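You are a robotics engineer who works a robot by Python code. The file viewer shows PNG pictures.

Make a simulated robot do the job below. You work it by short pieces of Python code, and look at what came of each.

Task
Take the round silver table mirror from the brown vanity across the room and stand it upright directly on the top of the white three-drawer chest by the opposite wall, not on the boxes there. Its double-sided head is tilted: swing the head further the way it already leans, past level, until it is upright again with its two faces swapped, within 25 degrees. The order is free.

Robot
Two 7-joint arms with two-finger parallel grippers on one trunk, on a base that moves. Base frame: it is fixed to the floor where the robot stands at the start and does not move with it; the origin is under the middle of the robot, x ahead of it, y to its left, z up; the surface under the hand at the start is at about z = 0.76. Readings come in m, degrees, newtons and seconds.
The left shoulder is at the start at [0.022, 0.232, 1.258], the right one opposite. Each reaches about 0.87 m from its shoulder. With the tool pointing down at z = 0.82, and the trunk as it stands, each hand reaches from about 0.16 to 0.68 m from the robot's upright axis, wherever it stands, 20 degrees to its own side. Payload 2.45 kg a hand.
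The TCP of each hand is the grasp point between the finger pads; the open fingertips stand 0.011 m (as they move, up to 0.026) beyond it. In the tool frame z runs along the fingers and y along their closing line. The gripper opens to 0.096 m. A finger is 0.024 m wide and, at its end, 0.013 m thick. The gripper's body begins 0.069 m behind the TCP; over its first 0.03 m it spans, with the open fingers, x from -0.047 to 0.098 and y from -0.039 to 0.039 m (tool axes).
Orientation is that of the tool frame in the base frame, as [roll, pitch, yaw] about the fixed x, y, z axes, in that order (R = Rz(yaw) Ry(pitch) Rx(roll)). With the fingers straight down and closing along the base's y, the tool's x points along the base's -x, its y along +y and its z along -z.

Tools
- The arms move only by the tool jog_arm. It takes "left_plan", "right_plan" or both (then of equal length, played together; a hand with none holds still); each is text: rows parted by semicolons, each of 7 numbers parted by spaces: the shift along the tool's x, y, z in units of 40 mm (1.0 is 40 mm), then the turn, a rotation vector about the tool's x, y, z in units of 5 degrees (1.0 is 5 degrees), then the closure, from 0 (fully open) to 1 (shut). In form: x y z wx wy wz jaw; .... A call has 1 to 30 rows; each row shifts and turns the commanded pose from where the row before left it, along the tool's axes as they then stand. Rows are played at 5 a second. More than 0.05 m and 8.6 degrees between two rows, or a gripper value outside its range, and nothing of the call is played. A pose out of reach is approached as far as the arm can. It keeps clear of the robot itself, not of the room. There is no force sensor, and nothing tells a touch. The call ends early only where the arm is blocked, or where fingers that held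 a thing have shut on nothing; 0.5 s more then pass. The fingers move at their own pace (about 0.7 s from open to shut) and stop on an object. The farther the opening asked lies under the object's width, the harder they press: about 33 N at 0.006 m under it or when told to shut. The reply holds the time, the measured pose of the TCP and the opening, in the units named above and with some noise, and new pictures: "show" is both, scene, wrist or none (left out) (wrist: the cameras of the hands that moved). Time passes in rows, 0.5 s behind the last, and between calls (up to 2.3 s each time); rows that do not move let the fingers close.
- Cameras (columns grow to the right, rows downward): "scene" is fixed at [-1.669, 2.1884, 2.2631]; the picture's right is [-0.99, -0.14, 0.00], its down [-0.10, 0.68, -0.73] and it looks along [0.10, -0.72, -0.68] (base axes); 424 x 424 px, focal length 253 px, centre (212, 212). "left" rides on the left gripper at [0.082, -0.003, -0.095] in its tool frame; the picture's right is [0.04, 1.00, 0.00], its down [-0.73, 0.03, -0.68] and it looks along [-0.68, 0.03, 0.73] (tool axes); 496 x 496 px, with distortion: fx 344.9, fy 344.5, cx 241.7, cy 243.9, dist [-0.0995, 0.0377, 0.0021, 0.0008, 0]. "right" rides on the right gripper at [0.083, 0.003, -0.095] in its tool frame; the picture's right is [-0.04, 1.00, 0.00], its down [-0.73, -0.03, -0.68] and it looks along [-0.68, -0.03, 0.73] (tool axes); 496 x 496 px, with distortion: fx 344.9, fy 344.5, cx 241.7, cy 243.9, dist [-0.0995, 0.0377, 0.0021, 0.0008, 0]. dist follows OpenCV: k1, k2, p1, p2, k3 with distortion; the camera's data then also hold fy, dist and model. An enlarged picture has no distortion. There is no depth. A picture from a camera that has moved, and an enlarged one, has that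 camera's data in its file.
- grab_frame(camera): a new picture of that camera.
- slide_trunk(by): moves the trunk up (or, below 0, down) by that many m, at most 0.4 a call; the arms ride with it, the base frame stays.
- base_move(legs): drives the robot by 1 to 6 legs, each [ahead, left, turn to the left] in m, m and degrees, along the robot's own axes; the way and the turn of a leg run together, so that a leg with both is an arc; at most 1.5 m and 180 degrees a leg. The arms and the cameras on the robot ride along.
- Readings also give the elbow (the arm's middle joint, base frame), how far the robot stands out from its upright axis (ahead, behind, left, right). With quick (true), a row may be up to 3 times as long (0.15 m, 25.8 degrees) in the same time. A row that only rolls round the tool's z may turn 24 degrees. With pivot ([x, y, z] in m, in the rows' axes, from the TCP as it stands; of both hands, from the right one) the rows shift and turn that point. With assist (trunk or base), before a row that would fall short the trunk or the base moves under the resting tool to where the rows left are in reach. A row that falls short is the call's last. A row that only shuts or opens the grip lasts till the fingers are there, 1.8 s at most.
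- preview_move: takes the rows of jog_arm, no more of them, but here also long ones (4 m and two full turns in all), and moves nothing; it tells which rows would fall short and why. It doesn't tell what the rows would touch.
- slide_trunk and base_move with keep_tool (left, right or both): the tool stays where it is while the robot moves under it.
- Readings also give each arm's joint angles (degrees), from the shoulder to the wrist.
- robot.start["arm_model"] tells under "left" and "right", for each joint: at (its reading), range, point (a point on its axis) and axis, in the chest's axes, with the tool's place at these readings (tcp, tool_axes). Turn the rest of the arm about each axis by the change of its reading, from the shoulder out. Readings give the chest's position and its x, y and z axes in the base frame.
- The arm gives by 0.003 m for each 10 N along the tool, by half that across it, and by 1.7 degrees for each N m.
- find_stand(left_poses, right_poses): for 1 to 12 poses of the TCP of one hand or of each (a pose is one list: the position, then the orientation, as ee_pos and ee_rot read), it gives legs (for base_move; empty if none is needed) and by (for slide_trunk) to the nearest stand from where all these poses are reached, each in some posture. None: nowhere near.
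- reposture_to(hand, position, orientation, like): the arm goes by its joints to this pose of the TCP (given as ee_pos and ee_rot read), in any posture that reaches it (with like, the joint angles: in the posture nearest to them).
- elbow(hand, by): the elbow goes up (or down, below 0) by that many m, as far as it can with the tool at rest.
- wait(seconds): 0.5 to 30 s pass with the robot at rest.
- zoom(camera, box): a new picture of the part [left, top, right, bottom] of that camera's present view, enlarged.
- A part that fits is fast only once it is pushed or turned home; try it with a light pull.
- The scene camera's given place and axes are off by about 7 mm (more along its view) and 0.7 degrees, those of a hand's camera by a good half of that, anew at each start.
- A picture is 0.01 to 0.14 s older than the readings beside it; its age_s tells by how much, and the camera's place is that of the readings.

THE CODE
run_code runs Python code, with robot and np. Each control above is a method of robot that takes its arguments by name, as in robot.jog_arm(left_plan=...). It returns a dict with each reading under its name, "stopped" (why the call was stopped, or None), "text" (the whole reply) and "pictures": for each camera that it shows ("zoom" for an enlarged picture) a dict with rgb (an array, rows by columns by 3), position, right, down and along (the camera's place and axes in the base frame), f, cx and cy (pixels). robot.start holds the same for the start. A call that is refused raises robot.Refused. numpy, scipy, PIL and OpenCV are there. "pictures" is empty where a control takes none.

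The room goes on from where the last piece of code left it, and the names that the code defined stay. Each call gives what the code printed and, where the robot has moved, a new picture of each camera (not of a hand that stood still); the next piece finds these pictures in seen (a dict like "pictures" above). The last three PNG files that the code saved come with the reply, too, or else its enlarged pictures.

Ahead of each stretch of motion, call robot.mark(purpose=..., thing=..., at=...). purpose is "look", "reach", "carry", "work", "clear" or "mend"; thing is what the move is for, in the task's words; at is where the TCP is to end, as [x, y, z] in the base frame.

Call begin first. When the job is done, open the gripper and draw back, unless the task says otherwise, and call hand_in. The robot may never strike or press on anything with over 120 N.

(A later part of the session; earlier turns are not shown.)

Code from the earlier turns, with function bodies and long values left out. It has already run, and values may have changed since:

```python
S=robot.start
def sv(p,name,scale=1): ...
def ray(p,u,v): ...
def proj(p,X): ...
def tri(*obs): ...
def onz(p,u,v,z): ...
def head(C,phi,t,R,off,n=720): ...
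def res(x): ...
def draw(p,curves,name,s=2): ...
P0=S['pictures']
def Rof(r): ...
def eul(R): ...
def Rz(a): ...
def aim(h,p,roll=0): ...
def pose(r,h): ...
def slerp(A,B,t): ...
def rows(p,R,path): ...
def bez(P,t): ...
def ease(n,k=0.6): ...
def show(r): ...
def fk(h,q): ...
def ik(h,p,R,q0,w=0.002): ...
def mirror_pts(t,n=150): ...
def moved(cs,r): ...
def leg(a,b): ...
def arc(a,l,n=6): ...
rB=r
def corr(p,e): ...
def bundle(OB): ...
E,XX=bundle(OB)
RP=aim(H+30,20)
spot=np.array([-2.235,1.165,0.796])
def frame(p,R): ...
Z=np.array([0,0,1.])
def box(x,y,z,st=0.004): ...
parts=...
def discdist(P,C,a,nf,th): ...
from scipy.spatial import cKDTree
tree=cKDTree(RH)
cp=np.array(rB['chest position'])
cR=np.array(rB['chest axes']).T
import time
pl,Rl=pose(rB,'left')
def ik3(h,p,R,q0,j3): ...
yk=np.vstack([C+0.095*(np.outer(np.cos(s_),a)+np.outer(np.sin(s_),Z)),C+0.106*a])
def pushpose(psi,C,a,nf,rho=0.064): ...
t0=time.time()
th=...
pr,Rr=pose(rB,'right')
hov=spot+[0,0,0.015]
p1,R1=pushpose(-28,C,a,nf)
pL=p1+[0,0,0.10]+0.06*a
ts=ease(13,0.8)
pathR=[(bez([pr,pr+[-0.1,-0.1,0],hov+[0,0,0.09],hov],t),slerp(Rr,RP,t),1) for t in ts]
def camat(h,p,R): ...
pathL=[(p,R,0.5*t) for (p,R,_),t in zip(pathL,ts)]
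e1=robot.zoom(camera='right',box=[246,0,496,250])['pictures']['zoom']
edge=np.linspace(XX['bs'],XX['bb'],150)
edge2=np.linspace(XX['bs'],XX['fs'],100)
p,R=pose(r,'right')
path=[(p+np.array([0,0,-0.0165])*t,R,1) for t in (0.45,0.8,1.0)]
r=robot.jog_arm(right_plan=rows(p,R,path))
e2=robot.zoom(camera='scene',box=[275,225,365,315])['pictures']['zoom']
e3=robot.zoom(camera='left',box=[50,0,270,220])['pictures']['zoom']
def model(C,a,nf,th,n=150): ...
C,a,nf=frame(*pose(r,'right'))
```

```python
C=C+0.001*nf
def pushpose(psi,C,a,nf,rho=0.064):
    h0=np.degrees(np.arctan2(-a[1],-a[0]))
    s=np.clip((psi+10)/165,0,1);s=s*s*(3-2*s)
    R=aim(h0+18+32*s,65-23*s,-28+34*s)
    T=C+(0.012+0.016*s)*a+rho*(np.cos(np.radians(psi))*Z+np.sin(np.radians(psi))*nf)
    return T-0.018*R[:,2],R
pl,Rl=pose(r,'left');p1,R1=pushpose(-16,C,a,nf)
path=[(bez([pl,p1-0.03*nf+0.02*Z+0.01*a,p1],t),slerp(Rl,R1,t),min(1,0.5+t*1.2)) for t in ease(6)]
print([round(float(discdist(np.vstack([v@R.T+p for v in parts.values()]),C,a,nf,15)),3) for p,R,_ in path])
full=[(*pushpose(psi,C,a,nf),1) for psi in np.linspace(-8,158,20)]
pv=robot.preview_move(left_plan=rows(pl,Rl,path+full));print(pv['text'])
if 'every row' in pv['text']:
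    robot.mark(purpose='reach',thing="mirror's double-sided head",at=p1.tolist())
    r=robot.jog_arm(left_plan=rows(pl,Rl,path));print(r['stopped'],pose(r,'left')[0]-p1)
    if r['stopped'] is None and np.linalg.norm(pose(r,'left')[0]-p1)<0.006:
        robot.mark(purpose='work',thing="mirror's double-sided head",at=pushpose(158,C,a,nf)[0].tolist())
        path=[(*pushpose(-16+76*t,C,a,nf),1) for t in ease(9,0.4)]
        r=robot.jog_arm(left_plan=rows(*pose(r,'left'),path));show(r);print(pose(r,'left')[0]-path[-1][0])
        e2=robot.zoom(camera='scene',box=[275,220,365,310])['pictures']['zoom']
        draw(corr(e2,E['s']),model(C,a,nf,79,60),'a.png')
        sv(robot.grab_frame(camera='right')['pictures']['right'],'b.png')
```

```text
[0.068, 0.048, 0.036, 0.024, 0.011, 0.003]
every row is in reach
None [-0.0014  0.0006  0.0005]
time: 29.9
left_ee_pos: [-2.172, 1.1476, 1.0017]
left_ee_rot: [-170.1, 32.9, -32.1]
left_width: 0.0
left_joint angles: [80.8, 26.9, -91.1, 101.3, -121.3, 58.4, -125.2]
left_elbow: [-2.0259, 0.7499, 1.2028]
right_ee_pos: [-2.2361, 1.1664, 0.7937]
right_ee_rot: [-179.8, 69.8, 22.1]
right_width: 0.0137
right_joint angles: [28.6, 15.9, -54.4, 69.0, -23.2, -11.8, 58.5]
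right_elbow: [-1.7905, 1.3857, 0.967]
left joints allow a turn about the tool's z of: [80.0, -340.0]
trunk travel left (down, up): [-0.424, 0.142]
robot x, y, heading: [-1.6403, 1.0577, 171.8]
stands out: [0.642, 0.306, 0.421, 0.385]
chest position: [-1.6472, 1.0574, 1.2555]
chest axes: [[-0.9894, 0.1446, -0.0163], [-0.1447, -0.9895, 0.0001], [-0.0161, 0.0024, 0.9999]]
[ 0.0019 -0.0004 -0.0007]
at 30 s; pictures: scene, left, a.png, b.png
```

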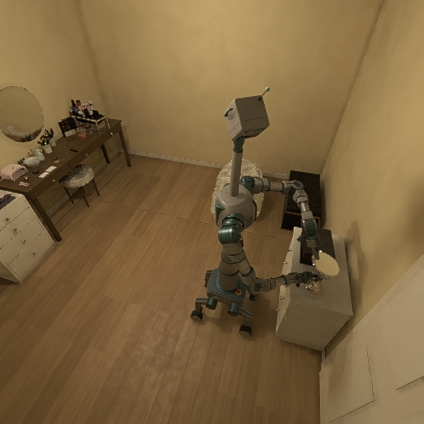

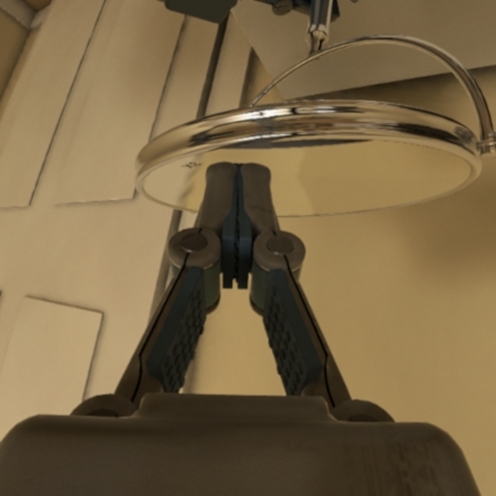

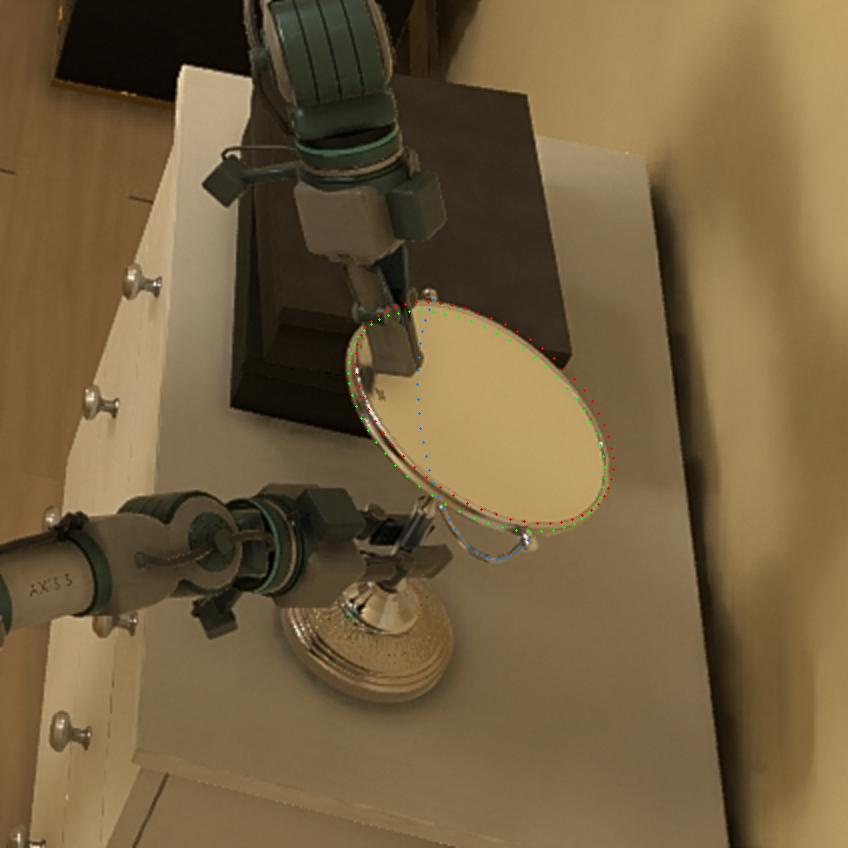

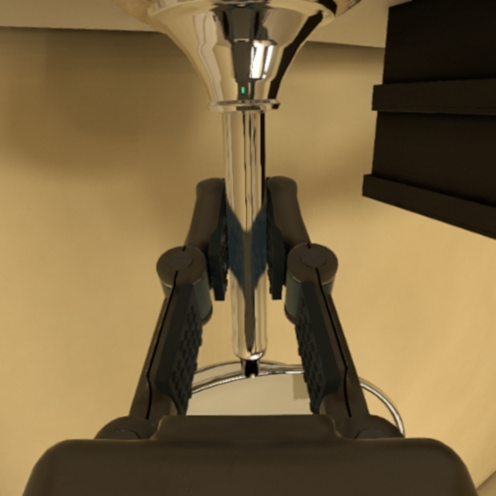

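```python
path=[(*pushpose(60+97*t,C,a,nf),1) for t in ease(12,0.6)]
pr,Rr=pose(r,'right');tree=cKDTree(np.vstack([v@Rr.T+pr for v in parts.values()]))
cl=[round(float(tree.query(np.vstack([v@R.T+p for v in parts.values()]))[0].min()),3) for p,R,_ in path];print(cl)
p,R,_=path[-1];print({k:round(float(discdist(v@R.T+p,C,a,nf,180)),3) for k,v in parts.items()})
plan=rows(*pose(r,'left'),path)
pv=robot.preview_move(left_plan=plan);print(pv['text'])
if 'every row' in pv['text'] and min(cl)>0.02:
    r=robot.jog_arm(left_plan=plan);show(r);print(pose(r,'left')[0]-path[-1][0])
    e2=robot.zoom(camera='scene',box=[275,220,365,310])['pictures']['zoom']
    draw(corr(e2,E['s']),model(C,a,nf,180,60),'a.png')
    draw(corr(robot.grab_frame(camera='left')['pictures']['left'],E['l']),model(C,a,nf,180,100),'b.png')
    sv(robot.grab_frame(camera='right')['pictures']['right'],'c.png')
```

```text
[0.098, 0.09, 0.081, 0.071, 0.061, 0.051, 0.042, 0.036, 0.031, 0.028, 0.028, 0.03]
{'tip': 0.001, 'knuckle': 0.01, 'links': 0.015, 'body': 0.013, 'cam': 0.076, 'wrist': 0.095}
every row is in reach
time: 33.3
left_ee_pos: [-2.1986, 1.1339, 0.9089]
left_ee_rot: [173.3, 47.5, -39.7]
left_width: 0.0
left_joint angles: [68.9, 25.5, -97.5, 98.3, -160.0, 55.0, -111.0]
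left_elbow: [-2.0065, 0.7506, 1.1335]
right_ee_pos: [-2.2362, 1.1664, 0.7937]
right_ee_rot: [-179.8, 69.8, 22.2]
right_width: 0.0137
right_joint angles: [28.7, 16.0, -54.5, 69.0, -23.1, -11.8, 58.5]
right_elbow: [-1.7877, 1.388, 0.9682]
left joints allow a turn about the tool's z of: [110.0, -310.0]
trunk travel left (down, up): [-0.424, 0.142]
robot x, y, heading: [-1.6403, 1.0577, 171.8]
stands out: [0.642, 0.306, 0.419, 0.386]
chest position: [-1.6456, 1.0571, 1.2565]
chest axes: [[-0.9894, 0.1446, -0.0161], [-0.1447, -0.9895, 0.0001], [-0.0159, 0.0024, 0.9999]]
[-0.0014 -0.0003  0.0003]
at 33 s; pictures: scene, left, a.png, b.png, c.png
```

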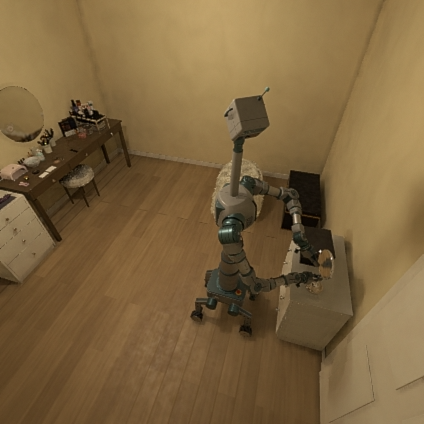

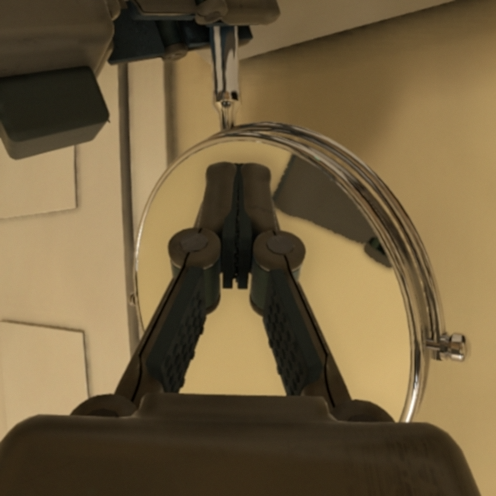

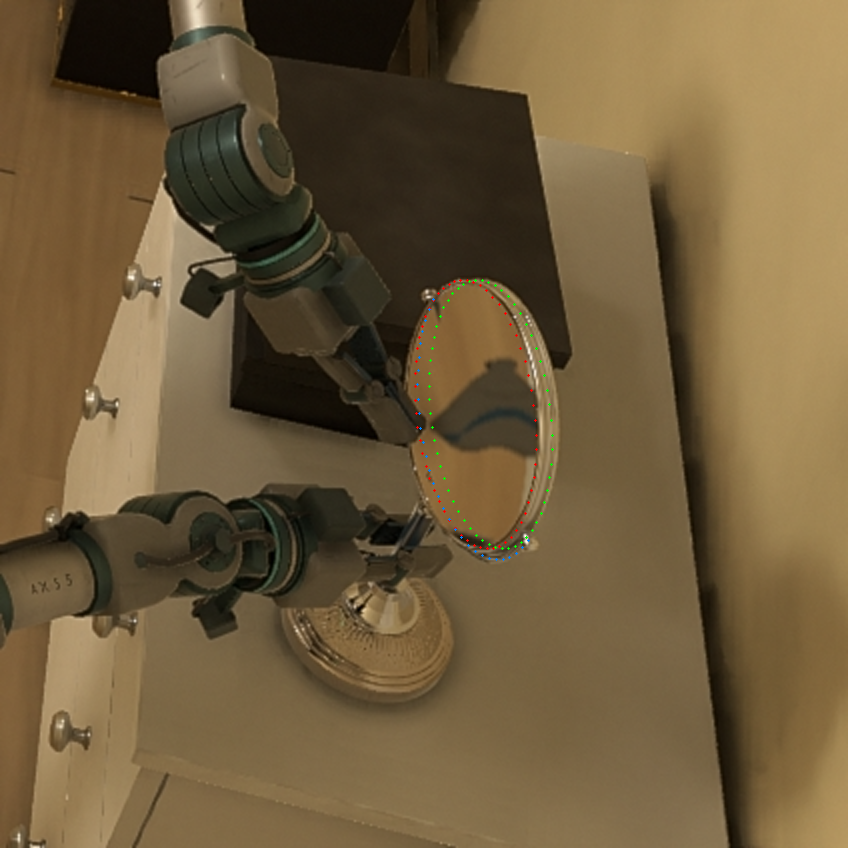

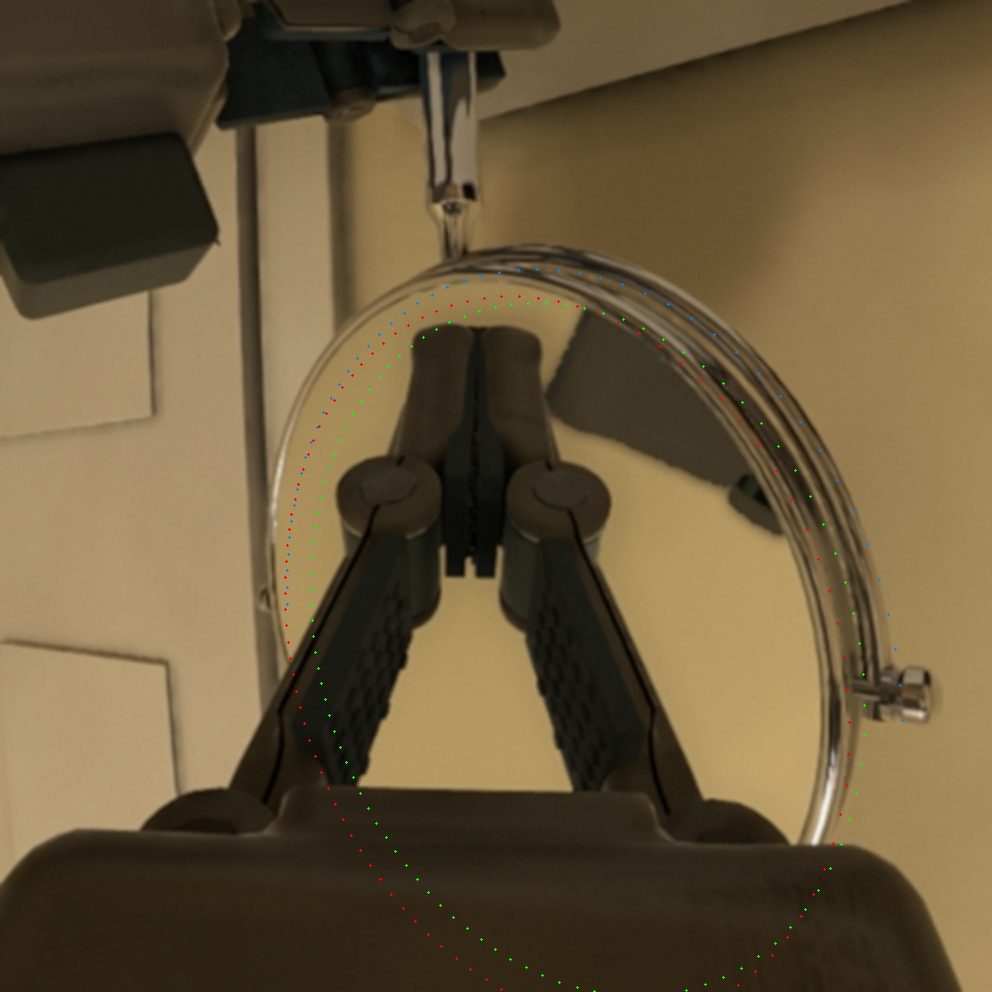

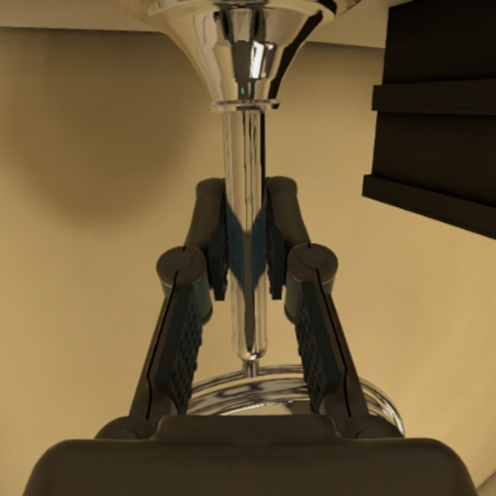

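```python
pl,Rl=pose(r,'left');pr,Rr=pose(r,'right')
endL=pl+0.13*nf+0.10*a+0.08*Z;endR=pr-0.15*Rr[:,2]
tl=list(ease(9,0.8))+[1,1];tr=[0]*5+list(ease(6,0.8))
pathL=[(bez([pl,pl+0.06*nf+0.03*a+0.04*Z,endL],t),Rl,1 if i<4 else 0) for i,t in enumerate(tl)]
pathR=[(pr+(endR-pr)*t,Rr,0) for t in tr]
pv=robot.preview_move(left_plan=rows(pl,Rl,pathL),right_plan=rows(pr,Rr,pathR));print(pv['text'])
if 'every row' in pv['text']:
    robot.mark(purpose='clear',thing='round silver table mirror',at=endR.tolist())
    r=robot.jog_arm(left_plan=rows(pl,Rl,pathL),right_plan=rows(pr,Rr,pathR));show(r)
    e2=robot.zoom(camera='scene',box=[275,220,365,310])['pictures']['zoom']
    draw(corr(e2,E['s']),model(C,a,nf,177,60),'a.png')
    draw(corr(robot.grab_frame(camera='right')['pictures']['right'],E['r']),model(C,a,nf,177,100),'b.png')
    sv(robot.zoom(camera='scene',box=[240,200,400,360])['pictures']['zoom'],'c.png',2)
```

```text
every row is in reach
time: 36.7
left_ee_pos: [-2.0519, 1.0578, 0.9883]
left_ee_rot: [173.2, 47.3, -39.9]
left_width: 0.096
left_joint angles: [70.6, 40.7, -97.6, 137.4, -162.9, 78.0, -104.0]
left_elbow: [-1.9809, 0.6681, 1.1593]
right_ee_pos: [-2.1057, 1.2183, 0.8444]
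right_ee_rot: [179.8, 69.8, 21.7]
right_width: 0.096
right_joint angles: [15.0, 37.9, -54.3, 105.2, -22.8, -24.4, 61.5]
right_elbow: [-1.6882, 1.4932, 0.9837]
left joints allow a turn about the tool's z of: [110.0, -290.0]
right joints allow a turn about the tool's z of: [230.0, -310.0]
trunk travel left (down, up): [-0.424, 0.142]
robot x, y, heading: [-1.6403, 1.0577, 171.8]
stands out: [0.529, 0.307, 0.501, 0.504]
chest position: [-1.6442, 1.0578, 1.2559]
chest axes: [[-0.9894, 0.1447, -0.0148], [-0.1447, -0.9895, 0.0003], [-0.0146, 0.0024, 0.9999]]
at 37 s; pictures: scene, right, left, a.png, b.png, c.png
```

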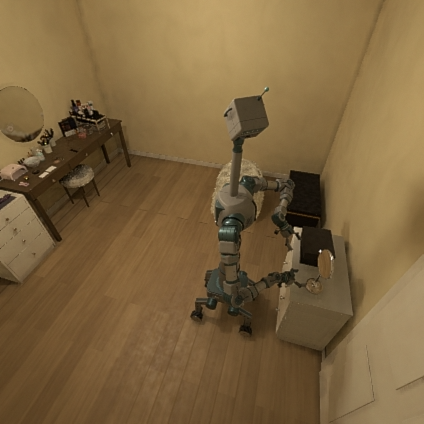

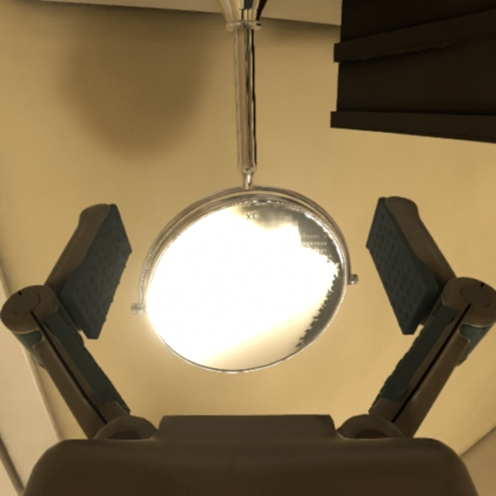

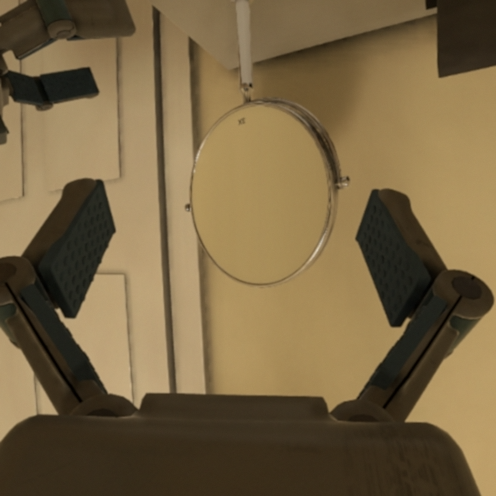

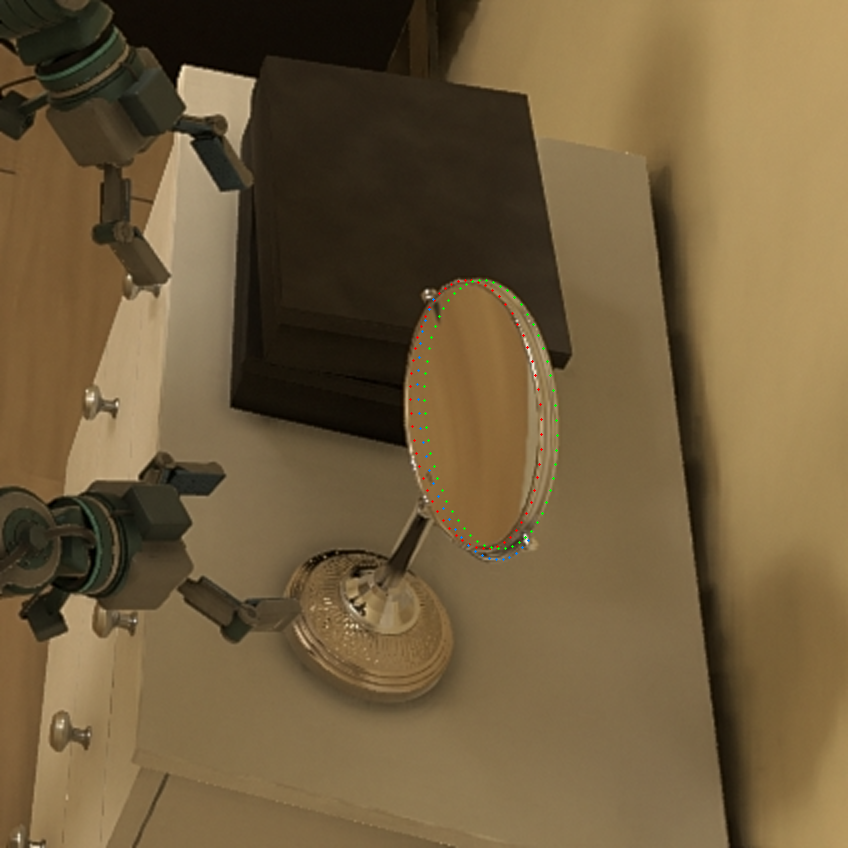

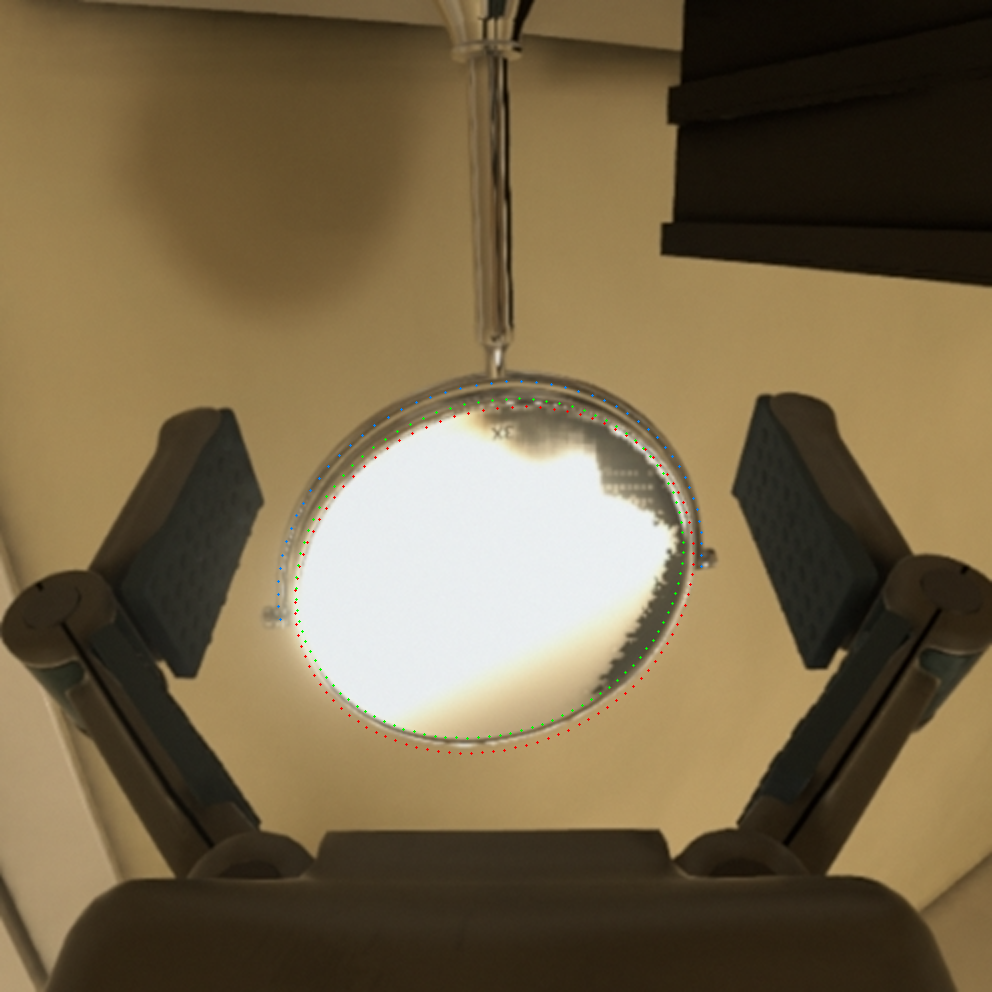

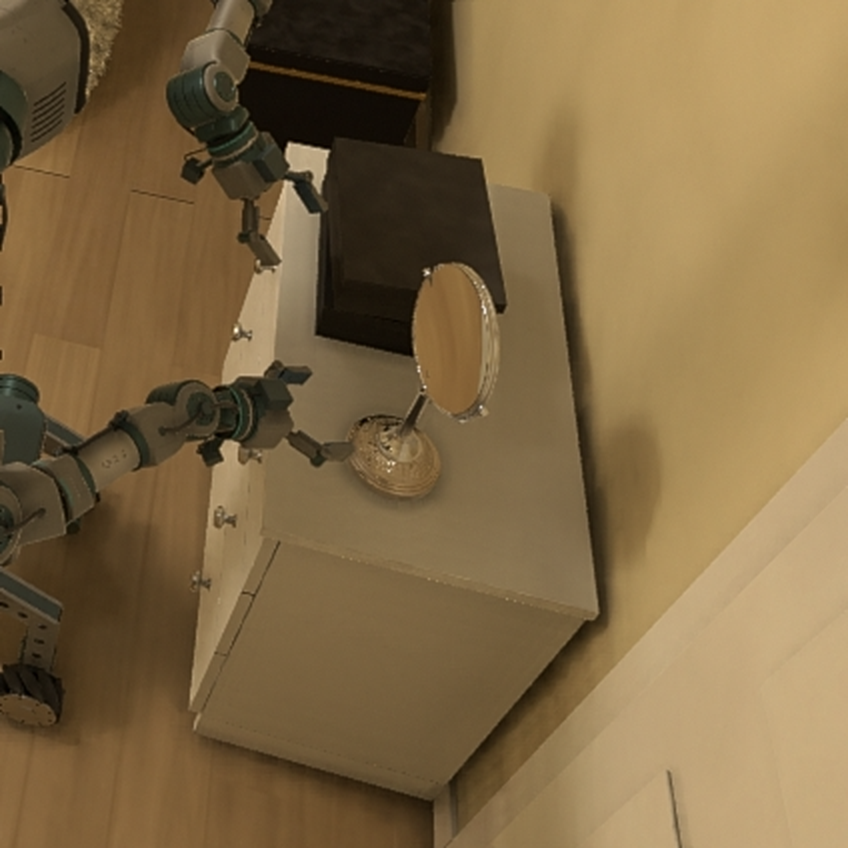

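Request:
hand_in()

```text
Handed in.
```

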